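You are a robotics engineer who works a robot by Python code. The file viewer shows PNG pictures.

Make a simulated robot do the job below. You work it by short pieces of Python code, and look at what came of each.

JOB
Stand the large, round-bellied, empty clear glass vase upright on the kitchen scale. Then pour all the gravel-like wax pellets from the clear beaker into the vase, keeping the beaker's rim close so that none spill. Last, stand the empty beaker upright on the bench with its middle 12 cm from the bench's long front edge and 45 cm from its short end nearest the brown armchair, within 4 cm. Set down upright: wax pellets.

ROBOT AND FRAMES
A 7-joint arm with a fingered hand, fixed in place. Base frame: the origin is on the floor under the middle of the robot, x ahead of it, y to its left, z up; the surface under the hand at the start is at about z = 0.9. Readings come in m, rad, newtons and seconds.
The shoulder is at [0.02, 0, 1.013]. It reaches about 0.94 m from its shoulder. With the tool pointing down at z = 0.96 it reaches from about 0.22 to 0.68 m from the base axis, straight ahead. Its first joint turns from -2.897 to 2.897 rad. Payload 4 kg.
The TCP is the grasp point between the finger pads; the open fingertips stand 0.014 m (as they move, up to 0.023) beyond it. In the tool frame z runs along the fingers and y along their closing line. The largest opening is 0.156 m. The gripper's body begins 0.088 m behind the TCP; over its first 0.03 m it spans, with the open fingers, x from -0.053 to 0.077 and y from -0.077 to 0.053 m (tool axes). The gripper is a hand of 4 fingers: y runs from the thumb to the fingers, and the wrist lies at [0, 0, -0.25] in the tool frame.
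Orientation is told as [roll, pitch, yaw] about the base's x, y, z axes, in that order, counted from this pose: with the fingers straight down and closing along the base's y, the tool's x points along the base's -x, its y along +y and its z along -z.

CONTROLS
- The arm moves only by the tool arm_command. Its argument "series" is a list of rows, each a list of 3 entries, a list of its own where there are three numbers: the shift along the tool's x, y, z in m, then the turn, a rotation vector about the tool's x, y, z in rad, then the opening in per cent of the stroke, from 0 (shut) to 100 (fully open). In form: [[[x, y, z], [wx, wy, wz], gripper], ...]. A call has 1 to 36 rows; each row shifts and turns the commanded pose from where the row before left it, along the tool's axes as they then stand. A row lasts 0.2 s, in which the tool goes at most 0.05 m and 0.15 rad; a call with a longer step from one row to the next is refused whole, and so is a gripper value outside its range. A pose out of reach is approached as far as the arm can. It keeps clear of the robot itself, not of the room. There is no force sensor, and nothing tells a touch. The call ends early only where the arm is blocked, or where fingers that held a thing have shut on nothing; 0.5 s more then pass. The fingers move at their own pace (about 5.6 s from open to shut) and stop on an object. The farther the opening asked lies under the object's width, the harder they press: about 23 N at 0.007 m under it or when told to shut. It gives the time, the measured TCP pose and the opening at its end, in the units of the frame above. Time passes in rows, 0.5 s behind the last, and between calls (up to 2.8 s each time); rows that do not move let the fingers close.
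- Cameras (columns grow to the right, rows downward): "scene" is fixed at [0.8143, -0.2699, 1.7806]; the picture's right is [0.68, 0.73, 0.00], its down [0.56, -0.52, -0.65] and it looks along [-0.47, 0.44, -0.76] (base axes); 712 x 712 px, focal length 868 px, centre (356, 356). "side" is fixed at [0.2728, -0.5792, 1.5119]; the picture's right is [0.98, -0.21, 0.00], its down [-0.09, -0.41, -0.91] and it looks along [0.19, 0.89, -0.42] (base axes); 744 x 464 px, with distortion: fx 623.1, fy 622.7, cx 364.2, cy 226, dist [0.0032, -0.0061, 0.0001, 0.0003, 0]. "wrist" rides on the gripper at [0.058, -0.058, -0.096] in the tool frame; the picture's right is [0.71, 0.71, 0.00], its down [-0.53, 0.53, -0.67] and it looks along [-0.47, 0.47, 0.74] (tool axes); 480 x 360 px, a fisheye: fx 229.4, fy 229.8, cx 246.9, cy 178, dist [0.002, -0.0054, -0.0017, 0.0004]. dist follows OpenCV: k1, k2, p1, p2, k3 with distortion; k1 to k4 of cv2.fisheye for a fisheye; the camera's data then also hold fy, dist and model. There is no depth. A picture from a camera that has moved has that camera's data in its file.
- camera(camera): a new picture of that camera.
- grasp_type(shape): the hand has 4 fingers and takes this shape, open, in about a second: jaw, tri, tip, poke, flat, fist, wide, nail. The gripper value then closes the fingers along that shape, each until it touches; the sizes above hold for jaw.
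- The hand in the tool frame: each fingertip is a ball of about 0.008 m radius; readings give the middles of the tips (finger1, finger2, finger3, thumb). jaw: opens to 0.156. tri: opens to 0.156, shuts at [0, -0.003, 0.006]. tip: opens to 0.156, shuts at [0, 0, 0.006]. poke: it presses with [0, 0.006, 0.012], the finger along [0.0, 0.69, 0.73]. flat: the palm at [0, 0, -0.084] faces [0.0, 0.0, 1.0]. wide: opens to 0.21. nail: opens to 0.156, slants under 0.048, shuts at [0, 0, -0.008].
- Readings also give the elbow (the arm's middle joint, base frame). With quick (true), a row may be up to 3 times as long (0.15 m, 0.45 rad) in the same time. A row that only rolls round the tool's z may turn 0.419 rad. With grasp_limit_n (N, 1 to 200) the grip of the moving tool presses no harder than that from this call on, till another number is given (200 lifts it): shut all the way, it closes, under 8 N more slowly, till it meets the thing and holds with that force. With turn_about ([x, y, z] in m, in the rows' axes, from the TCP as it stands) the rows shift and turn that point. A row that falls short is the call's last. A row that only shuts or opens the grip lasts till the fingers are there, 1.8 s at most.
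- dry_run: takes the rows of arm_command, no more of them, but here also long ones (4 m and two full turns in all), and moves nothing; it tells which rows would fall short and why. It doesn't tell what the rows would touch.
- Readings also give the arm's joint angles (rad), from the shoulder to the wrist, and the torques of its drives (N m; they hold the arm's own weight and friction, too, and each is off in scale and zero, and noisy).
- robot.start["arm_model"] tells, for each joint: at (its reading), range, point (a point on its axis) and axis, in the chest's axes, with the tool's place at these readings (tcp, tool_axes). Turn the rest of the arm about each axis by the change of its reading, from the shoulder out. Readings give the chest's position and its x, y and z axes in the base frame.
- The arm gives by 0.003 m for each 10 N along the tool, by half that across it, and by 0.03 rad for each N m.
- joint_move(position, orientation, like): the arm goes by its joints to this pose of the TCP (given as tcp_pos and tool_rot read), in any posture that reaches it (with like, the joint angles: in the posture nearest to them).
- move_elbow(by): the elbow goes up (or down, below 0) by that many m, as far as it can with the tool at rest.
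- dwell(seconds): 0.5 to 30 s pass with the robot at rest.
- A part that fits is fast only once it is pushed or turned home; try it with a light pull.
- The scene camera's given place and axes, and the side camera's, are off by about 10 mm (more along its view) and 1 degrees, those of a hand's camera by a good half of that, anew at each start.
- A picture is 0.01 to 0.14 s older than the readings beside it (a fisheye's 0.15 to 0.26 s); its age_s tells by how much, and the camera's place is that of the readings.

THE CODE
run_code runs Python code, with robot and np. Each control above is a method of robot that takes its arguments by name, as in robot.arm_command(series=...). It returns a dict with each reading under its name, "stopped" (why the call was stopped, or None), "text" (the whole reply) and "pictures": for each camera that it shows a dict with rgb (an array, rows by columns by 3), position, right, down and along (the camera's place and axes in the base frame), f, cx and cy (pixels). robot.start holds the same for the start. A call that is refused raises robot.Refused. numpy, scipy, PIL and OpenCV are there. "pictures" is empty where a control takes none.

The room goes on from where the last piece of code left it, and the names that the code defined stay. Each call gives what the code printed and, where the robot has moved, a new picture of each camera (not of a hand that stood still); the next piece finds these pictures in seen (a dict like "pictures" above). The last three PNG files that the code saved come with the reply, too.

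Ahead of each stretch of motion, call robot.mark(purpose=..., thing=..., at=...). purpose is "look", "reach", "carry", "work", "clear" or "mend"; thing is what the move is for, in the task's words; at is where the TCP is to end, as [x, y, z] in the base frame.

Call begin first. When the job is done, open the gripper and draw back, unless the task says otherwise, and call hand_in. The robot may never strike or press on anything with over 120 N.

Request:
begin()

```text
The code runs in /workdir/runs/start0.
time: 0.0
tcp_pos: [0.1952, 0.2718, 1.2687]
tool_rot: [0.004, -0.001, -0.001]
gripper_width: 0.1559
shape: jaw
fingertips: [[0.0856, 0.0005, 0.0056], [-0.0001, 0.0863, 0.0063], [-0.0859, 0.0006, 0.0058], [-0.0002, -0.086, 0.0058]]
joint angles: [-2.414, -0.298, -1.018, 1.272, 2.861, -2.011, 2.862]
joint torques: [0.42, 1.62, 2.37, -6.0, -0.02, -0.01, -0.01]
elbow: [0.1024, -0.0295, 1.3323]
chest position: [0.0003, 0.001, 1.0133]
chest axes: [[1.0, -0.0002, 0.0], [0.0002, 1.0, 0.0], [0.0, 0.0, 1.0]]
at 0 s; pictures: scene, wrist, side
```

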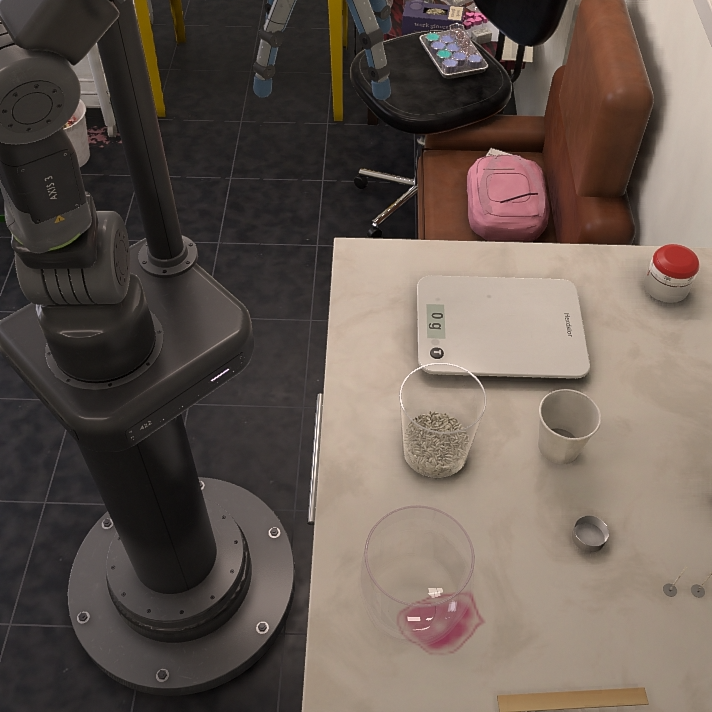

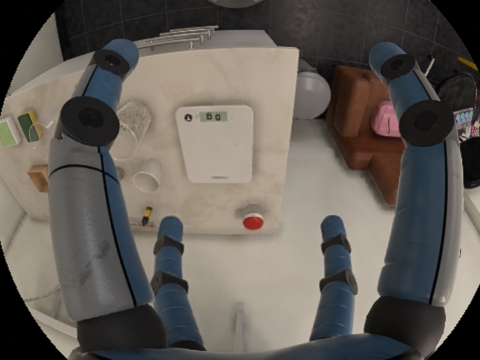

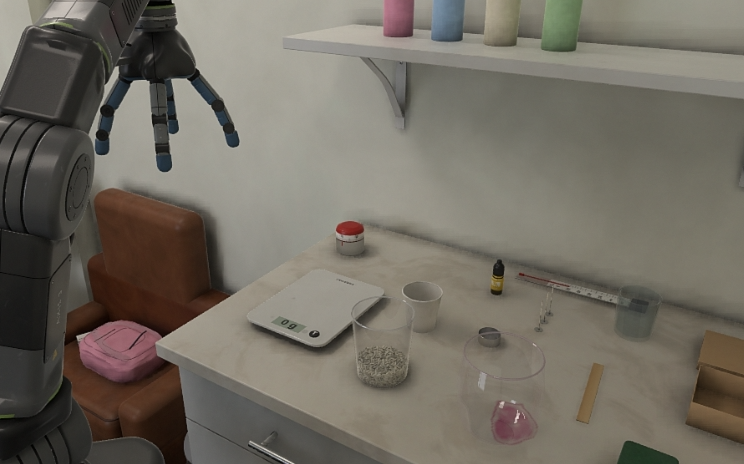

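```python
import numpy as np, cv2
from PIL import Image
s=robot.start
print(s.keys())
print(s['text'])
print(s['arm_model'])
for k,p in s['pictures'].items():
    print(k,{a:(b if a!='rgb' else b.shape) for a,b in p.items()})
P0=s['pictures']
def crop(p,x0,y0,x1,y1,sc,fn):
    im=p['rgb'] if isinstance(p,dict) else p
    c=cv2.resize(np.ascontiguousarray(im[y0:y1,x0:x1]),None,fx=sc,fy=sc,interpolation=cv2.INTER_CUBIC)
    Image.fromarray(c).save(fn)
crop(P0['scene'],330,340,530,680,4,'a.png')
crop(P0['side'],330,270,580,464,4,'b.png')
crop(P0['wrist'],0,0,480,360,3,'c.png')
```

```text
dict_keys(['stopped', 'text', 'time', 'tcp_pos', 'tool_rot', 'gripper_width', 'shape', 'fingertips', 'joint angles', 'joint torques', 'elbow', 'chest position', 'chest axes', 'pictures', 'arm_model'])
time: 0.0
tcp_pos: [0.1952, 0.2718, 1.2687]
tool_rot: [0.004, -0.001, -0.001]
gripper_width: 0.1559
shape: jaw
fingertips: [[0.0856, 0.0005, 0.0056], [-0.0001, 0.0863, 0.0063], [-0.0859, 0.0006, 0.0058], [-0.0002, -0.086, 0.0058]]
joint angles: [-2.414, -0.298, -1.018, 1.272, 2.861, -2.011, 2.862]
joint torques: [0.42, 1.62, 2.37, -6.0, -0.02, -0.01, -0.01]
elbow: [0.1024, -0.0295, 1.3323]
chest position: [0.0003, 0.001, 1.0133]
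chest axes: [[1.0, -0.0002, 0.0], [0.0002, 1.0, 0.0], [0.0, 0.0, 1.0]]
{'at': [-2.41309, -0.29828, -1.01823, 1.27269, 2.8599, -2.0101, 2.86321], 'range': [[-2.86234, 2.86234], [-1.46608, 2.05949], [-2.56563, 2.56563], [0.03491, 2.56563], [-2.86234, 2.86234], [-2.00713, 0.95993], [-3.00197, 3.00197]], 'point': [[0.02, 0.0, -0.1647], [0.02, 0.0, 0.0], [0.0414, -0.0191, 0.0934], [0.0986, -0.0276, 0.317], [0.1332, 0.0561, 0.3993], [0.1947, 0.2714, 0.5054], [0.1949, 0.2716, 0.4354]], 'axis': [[0.0, 0.0, -1.0], [-0.6657, -0.7462, 0.0], [0.2193, -0.1957, 0.9558], [-0.9565, 0.1499, 0.2502], [0.2482, 0.8689, 0.4282], [0.9614, -0.2751, 0.001], [0.0019, 0.0029, -1.0]], 'slides': [False, False, False, False, False, False, False], 'tcp': [0.1952, 0.2721, 0.2551], 'tool_axes': [[-1.0, 0.0003, -0.0019], [0.0003, 1.0, 0.0029], [0.0019, 0.0029, -1.0]]}
scene {'position': array([ 0.8143, -0.2699,  1.7806]), 'right': array([0.6841, 0.7294, 0.    ]), 'down': array([ 0.5569, -0.5224, -0.6457]), 'along': array([-0.4709,  0.4417, -0.7636]), 'f': 867.6, 'cx': 356.0, 'cy': 356.0, 'age_s': 0.033, 'rgb': (712, 712, 3)}
wrist {'position': array([0.1386, 0.2145, 1.3631]), 'right': array([-0.7067,  0.7075,  0.0018]), 'down': array([0.5259, 0.5237, 0.6701]), 'along': array([ 0.4732,  0.4745, -0.7422]), 'f': 229.4, 'cx': 246.9, 'cy': 178.0, 'fy': 229.8, 'dist': array([ 0.002 , -0.0054, -0.0017,  0.0004]), 'model': 'fisheye', 'age_s': 0.221, 'rgb': (360, 480, 3)}
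side {'position': array([ 0.2728, -0.5792,  1.5119]), 'right': array([ 0.9774, -0.2114,  0.    ]), 'down': array([-0.0887, -0.41  , -0.9078]), 'along': array([ 0.1919,  0.8872, -0.4195]), 'f': 623.1, 'cx': 364.2, 'cy': 226.0, 'fy': 622.7, 'dist': array([ 0.0032, -0.0061,  0.0001,  0.0003,  0.    ]), 'model': 'radial', 'age_s': 0.03, 'rgb': (464, 744, 3)}
at 0 s; pictures: a.png, b.png, c.png
```

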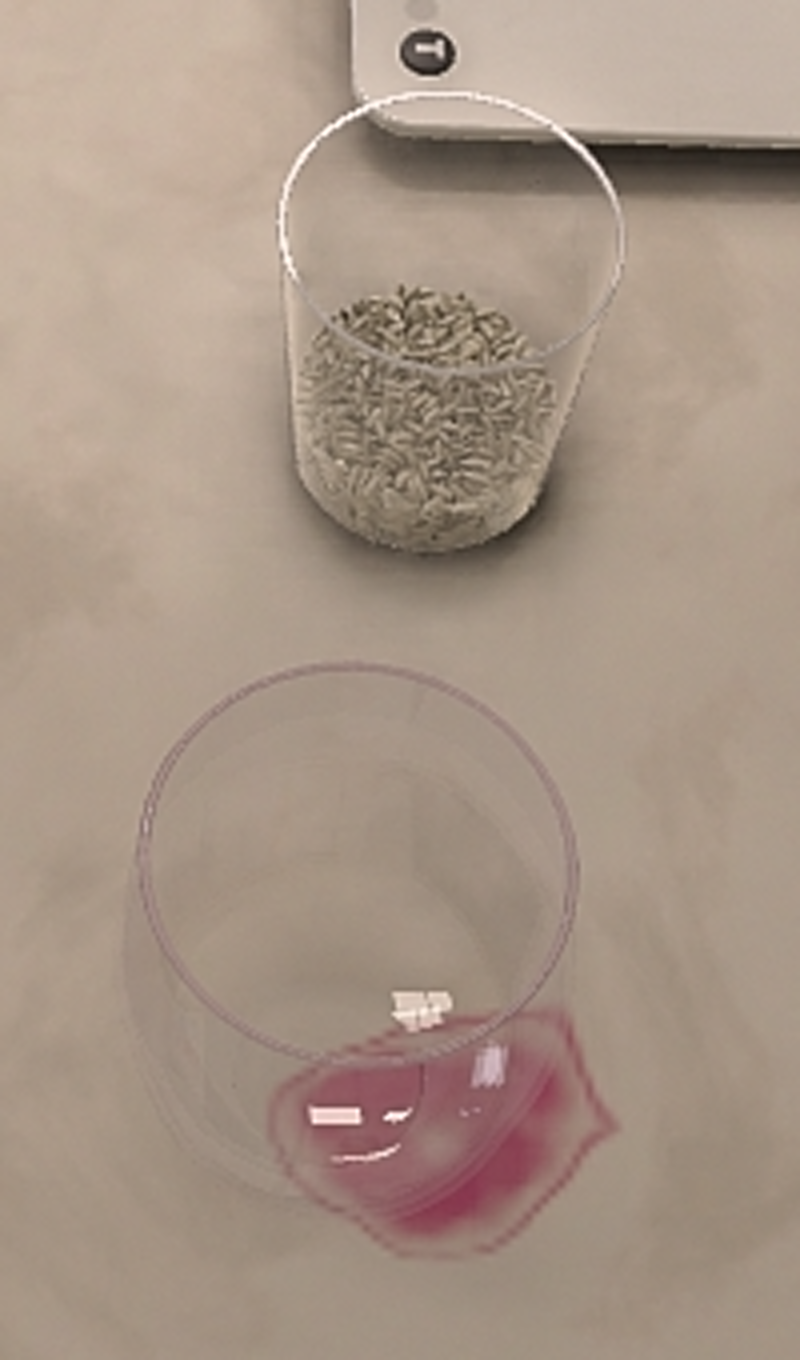

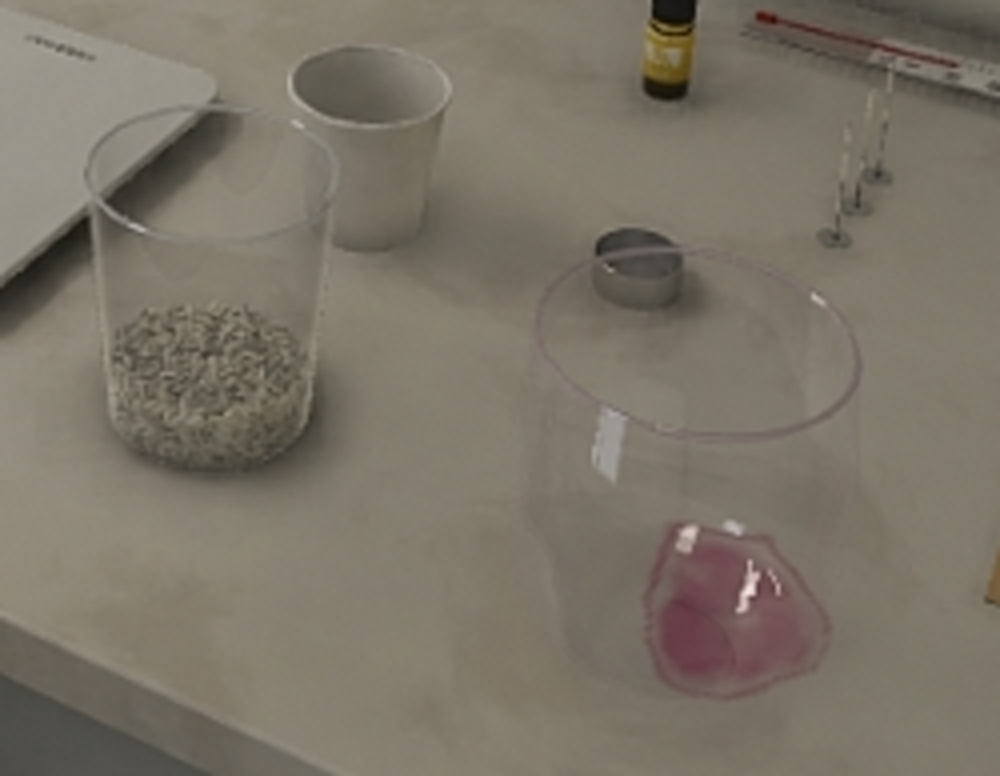

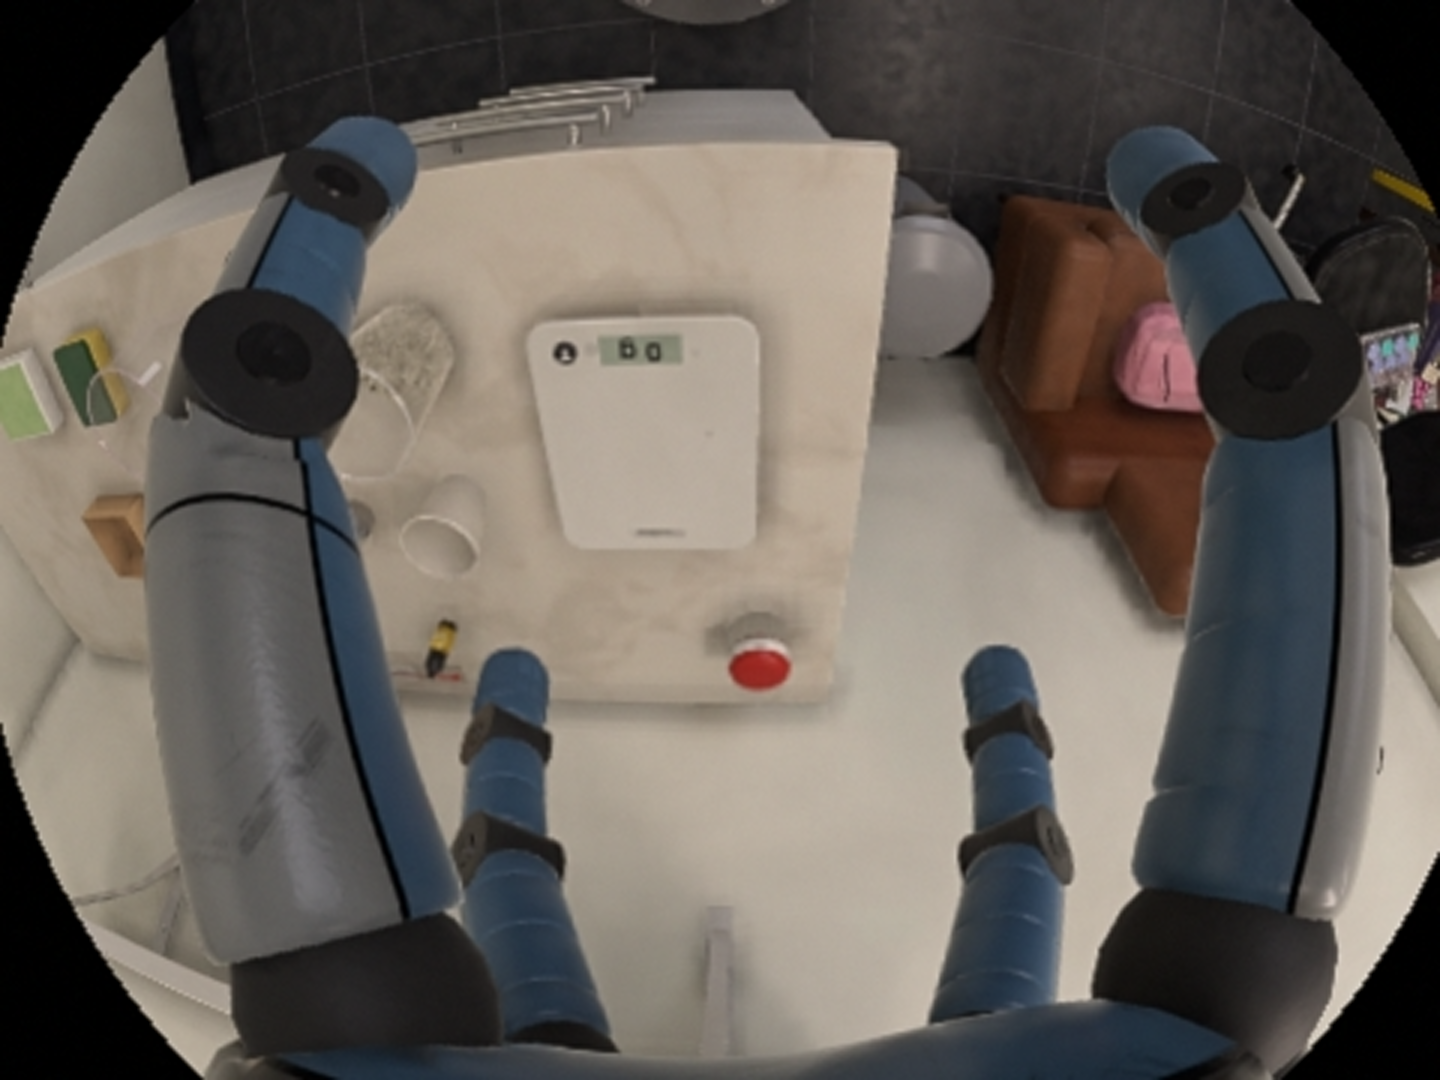

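```python
crop(P0['scene'],320,220,712,420,4,'a.png')
crop(P0['side'],140,200,460,400,5,'b.png')
crop(P0['scene'],220,0,440,130,5,'c.png')
```

```text
at 0 s; pictures: a.png, b.png, c.png
```

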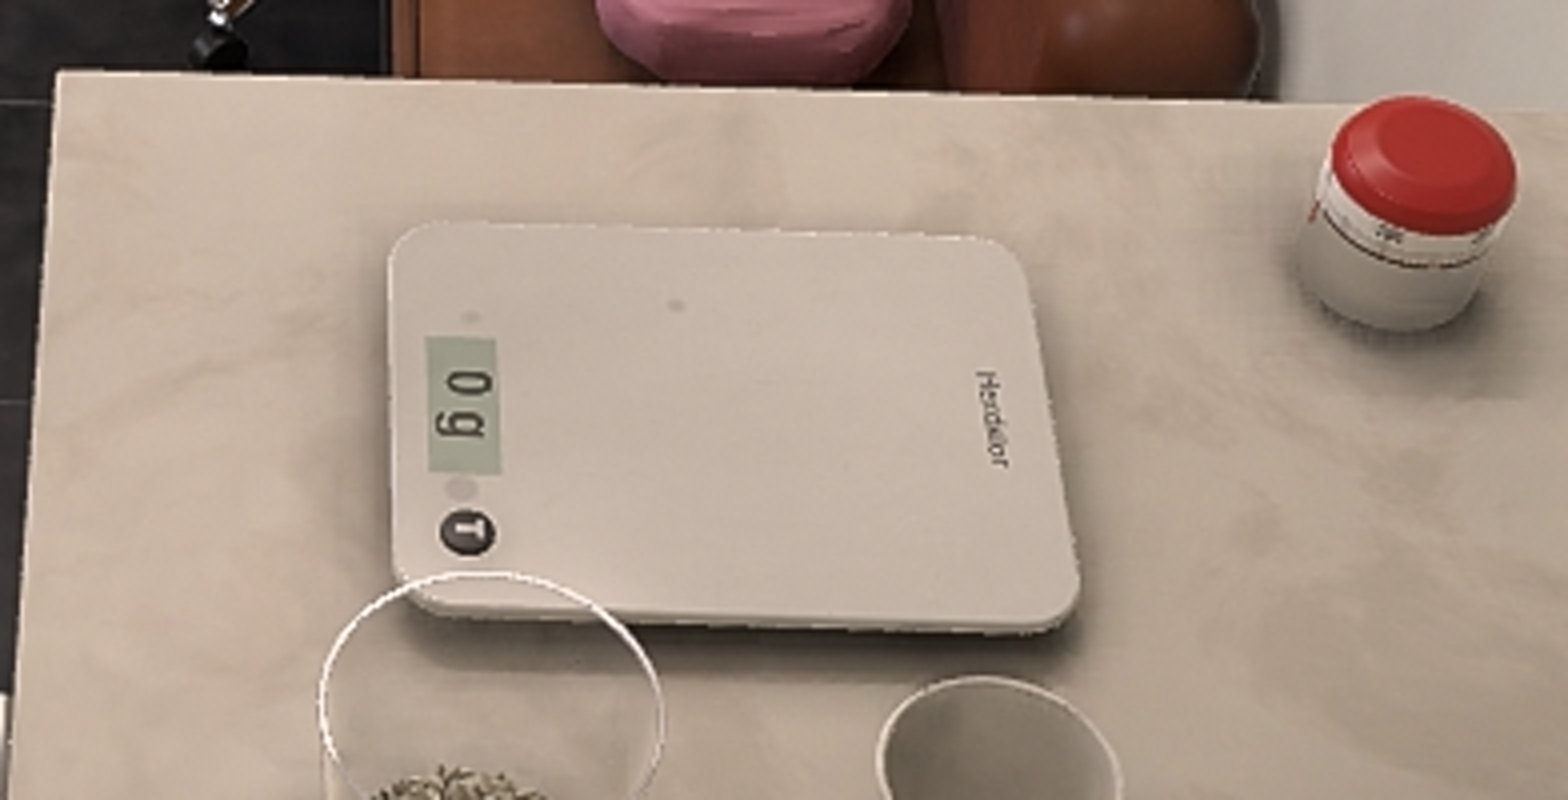

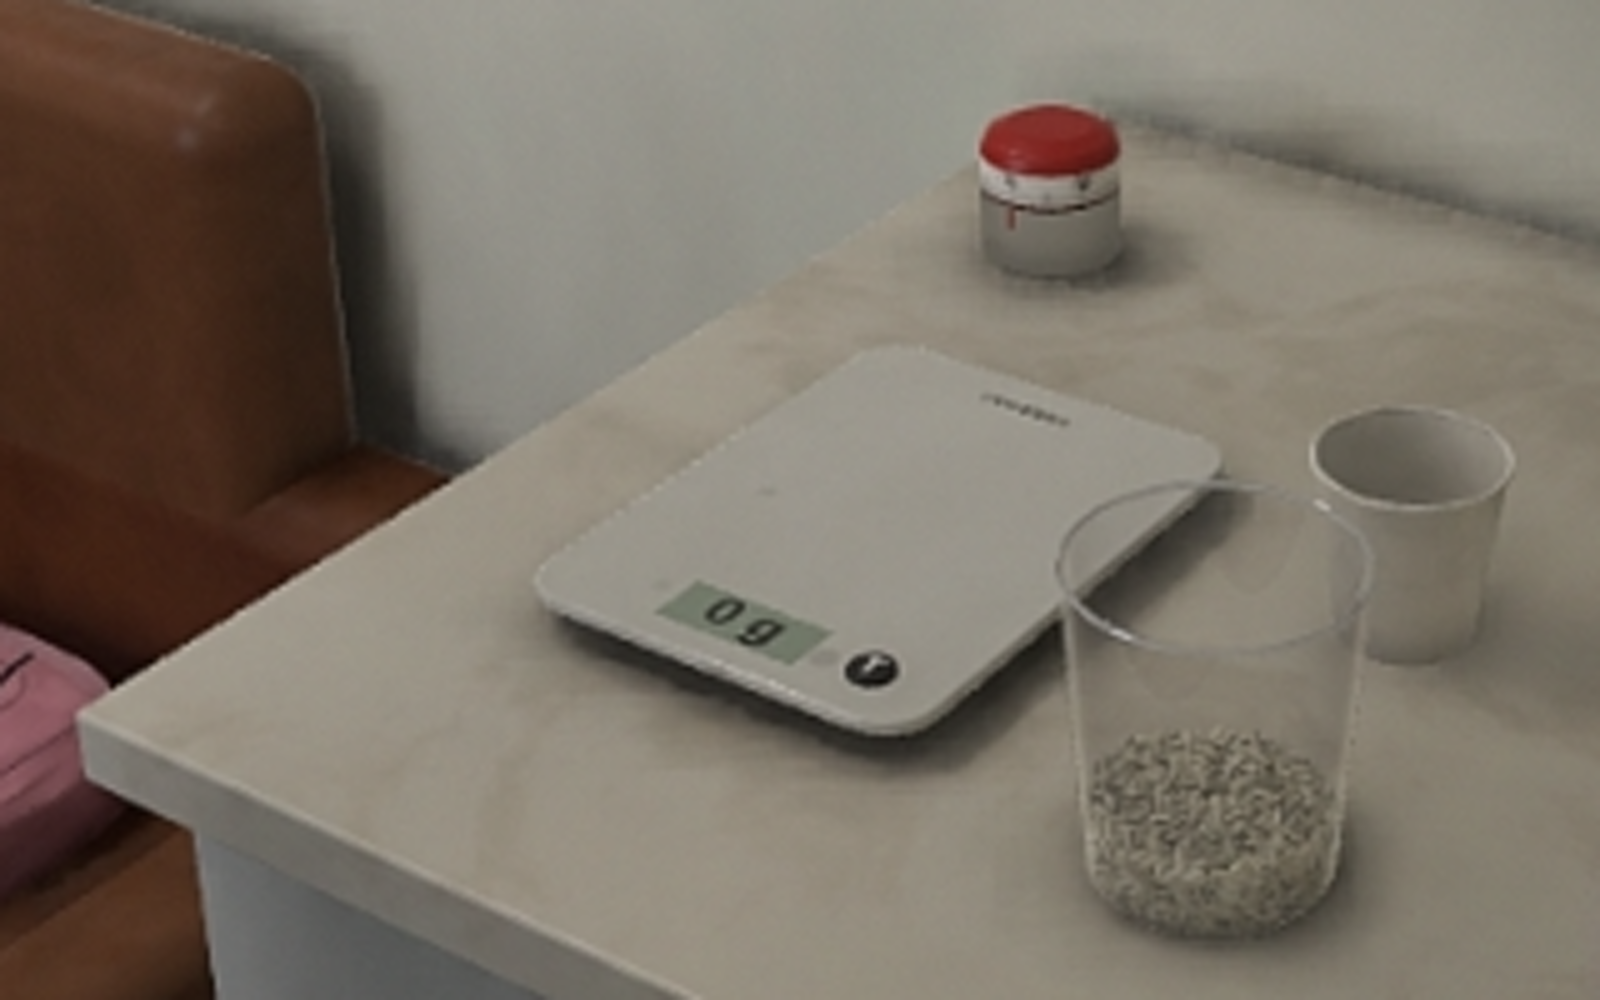

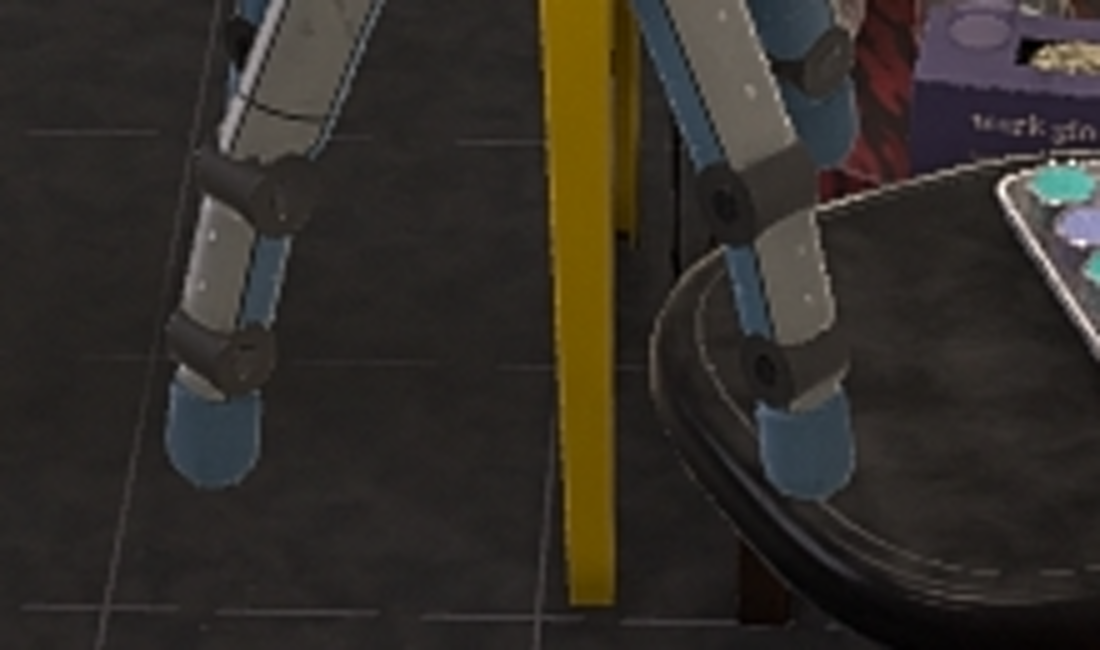

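```python
crop(P0['side'],80,0,260,190,6,'a.png')
crop(P0['wrist'],100,30,320,250,6,'b.png')
crop(P0['side'],440,240,744,464,5,'c.png')
```

```text
at 0 s; pictures: a.png, b.png, c.png
```

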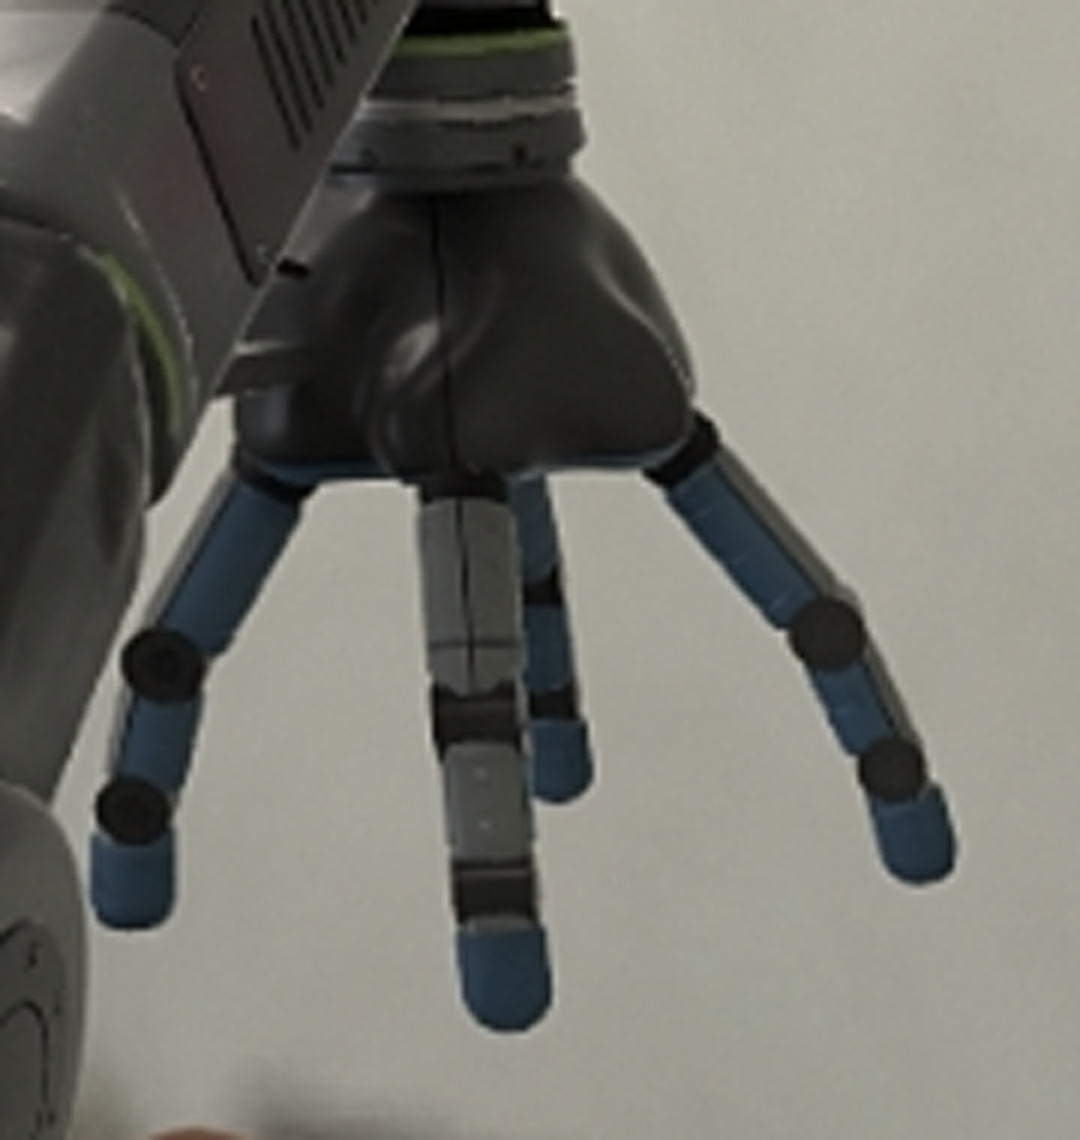

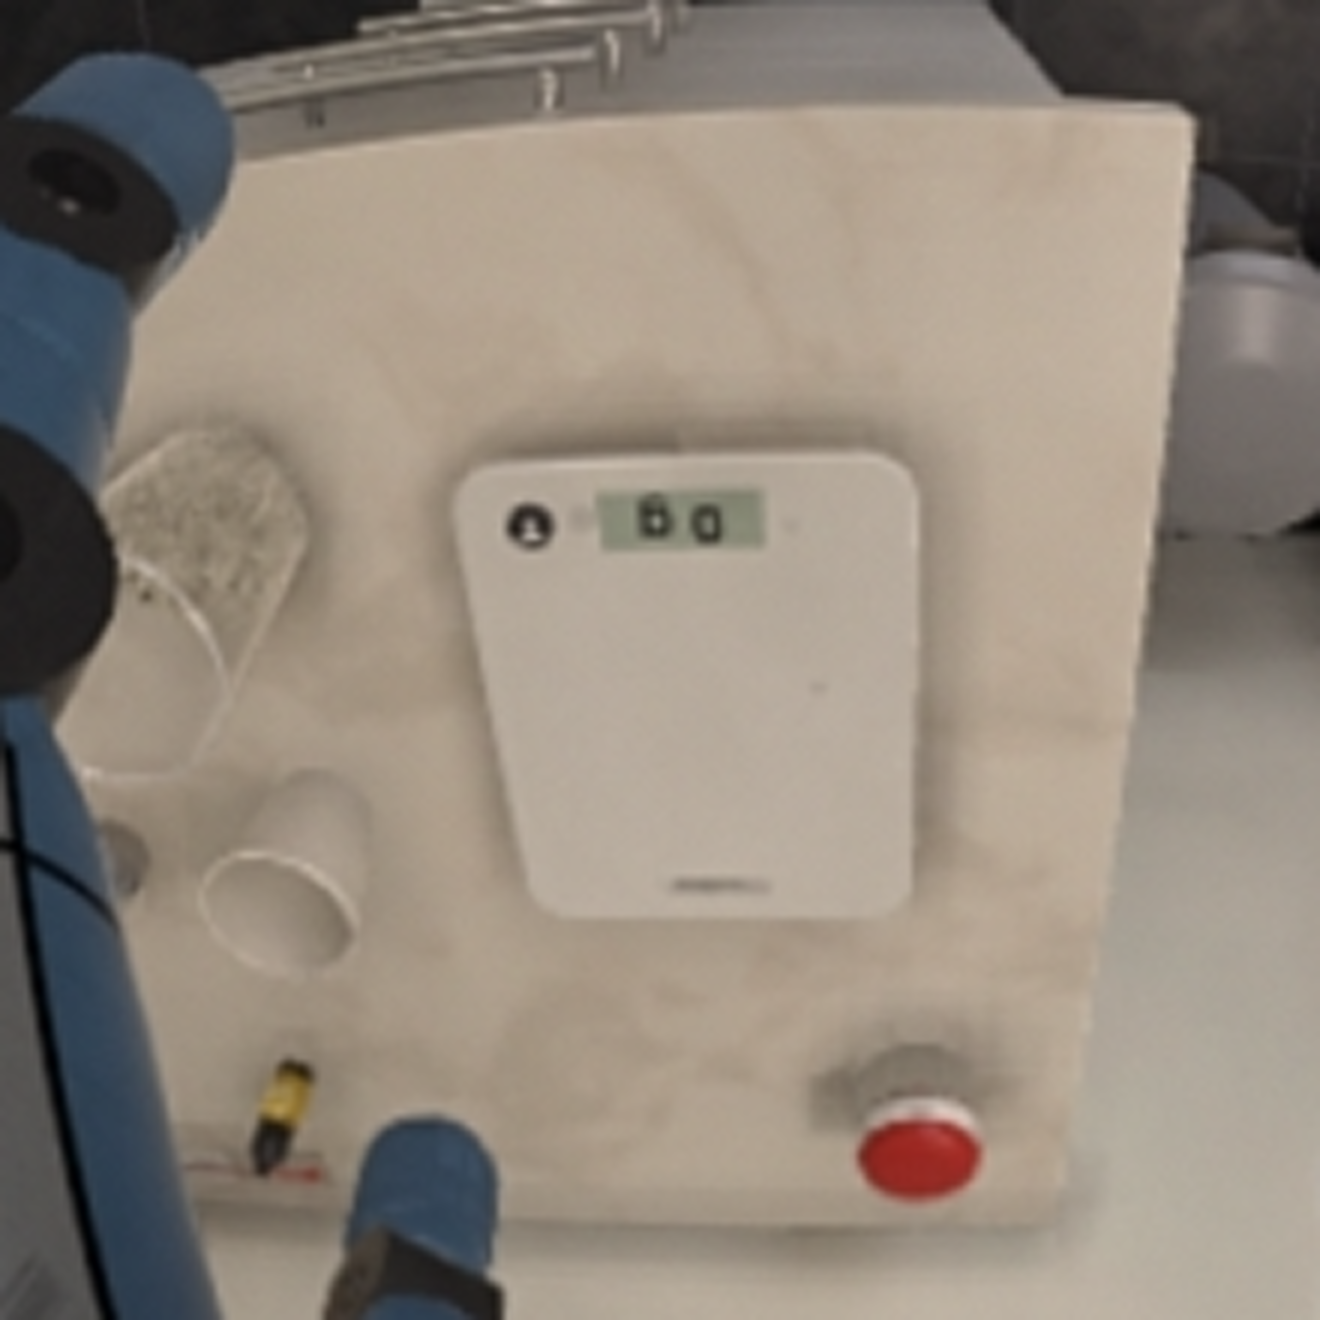

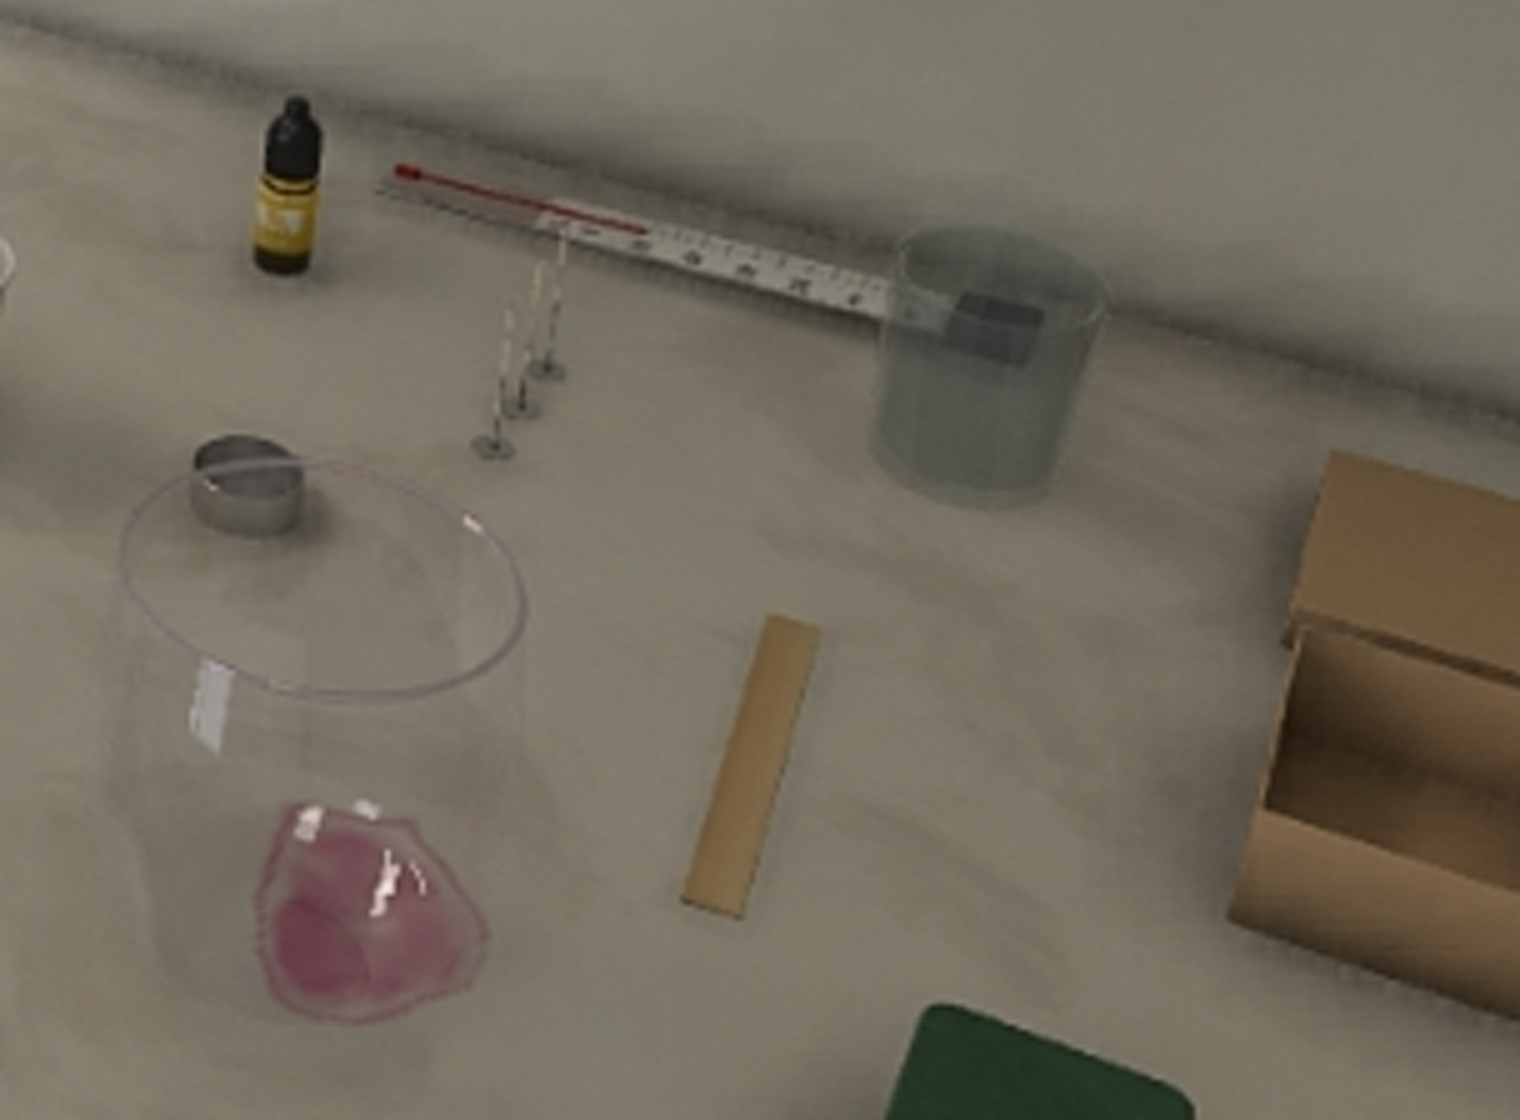

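```python
crop(P0['scene'],480,380,712,712,4,'a.png')
def enh(p,x0,y0,x1,y1,sc,fn,g=5,sig=12):
    im=(p['rgb'] if isinstance(p,dict) else p).astype(np.float32)
    b=cv2.GaussianBlur(im,(0,0),sig)
    e=np.clip(128+(im-b)*g,0,255).astype(np.uint8)
    crop(e,x0,y0,x1,y1,sc,fn)
def avg(cam,n=12):
    ims=[robot.camera(camera=cam)['pictures'][cam] for i in range(n)]
    p=dict(ims[-1]); p['f32']=np.mean([i['rgb'].astype(np.float32) for i in ims],0); p['rgb']=np.clip(p['f32']+.5,0,255).astype(np.uint8)
    return p
A0={c:avg(c,6) for c in ['scene','side']}
enh(A0['scene']['f32'],340,490,500,670,7,'b.png',g=8)
enh(A0['side']['f32'],440,320,570,460,9,'c.png',g=8)
print(robot.camera(camera='side')['text'])
```

```text
taken
at 0 s; pictures: a.png, b.png, c.png
```

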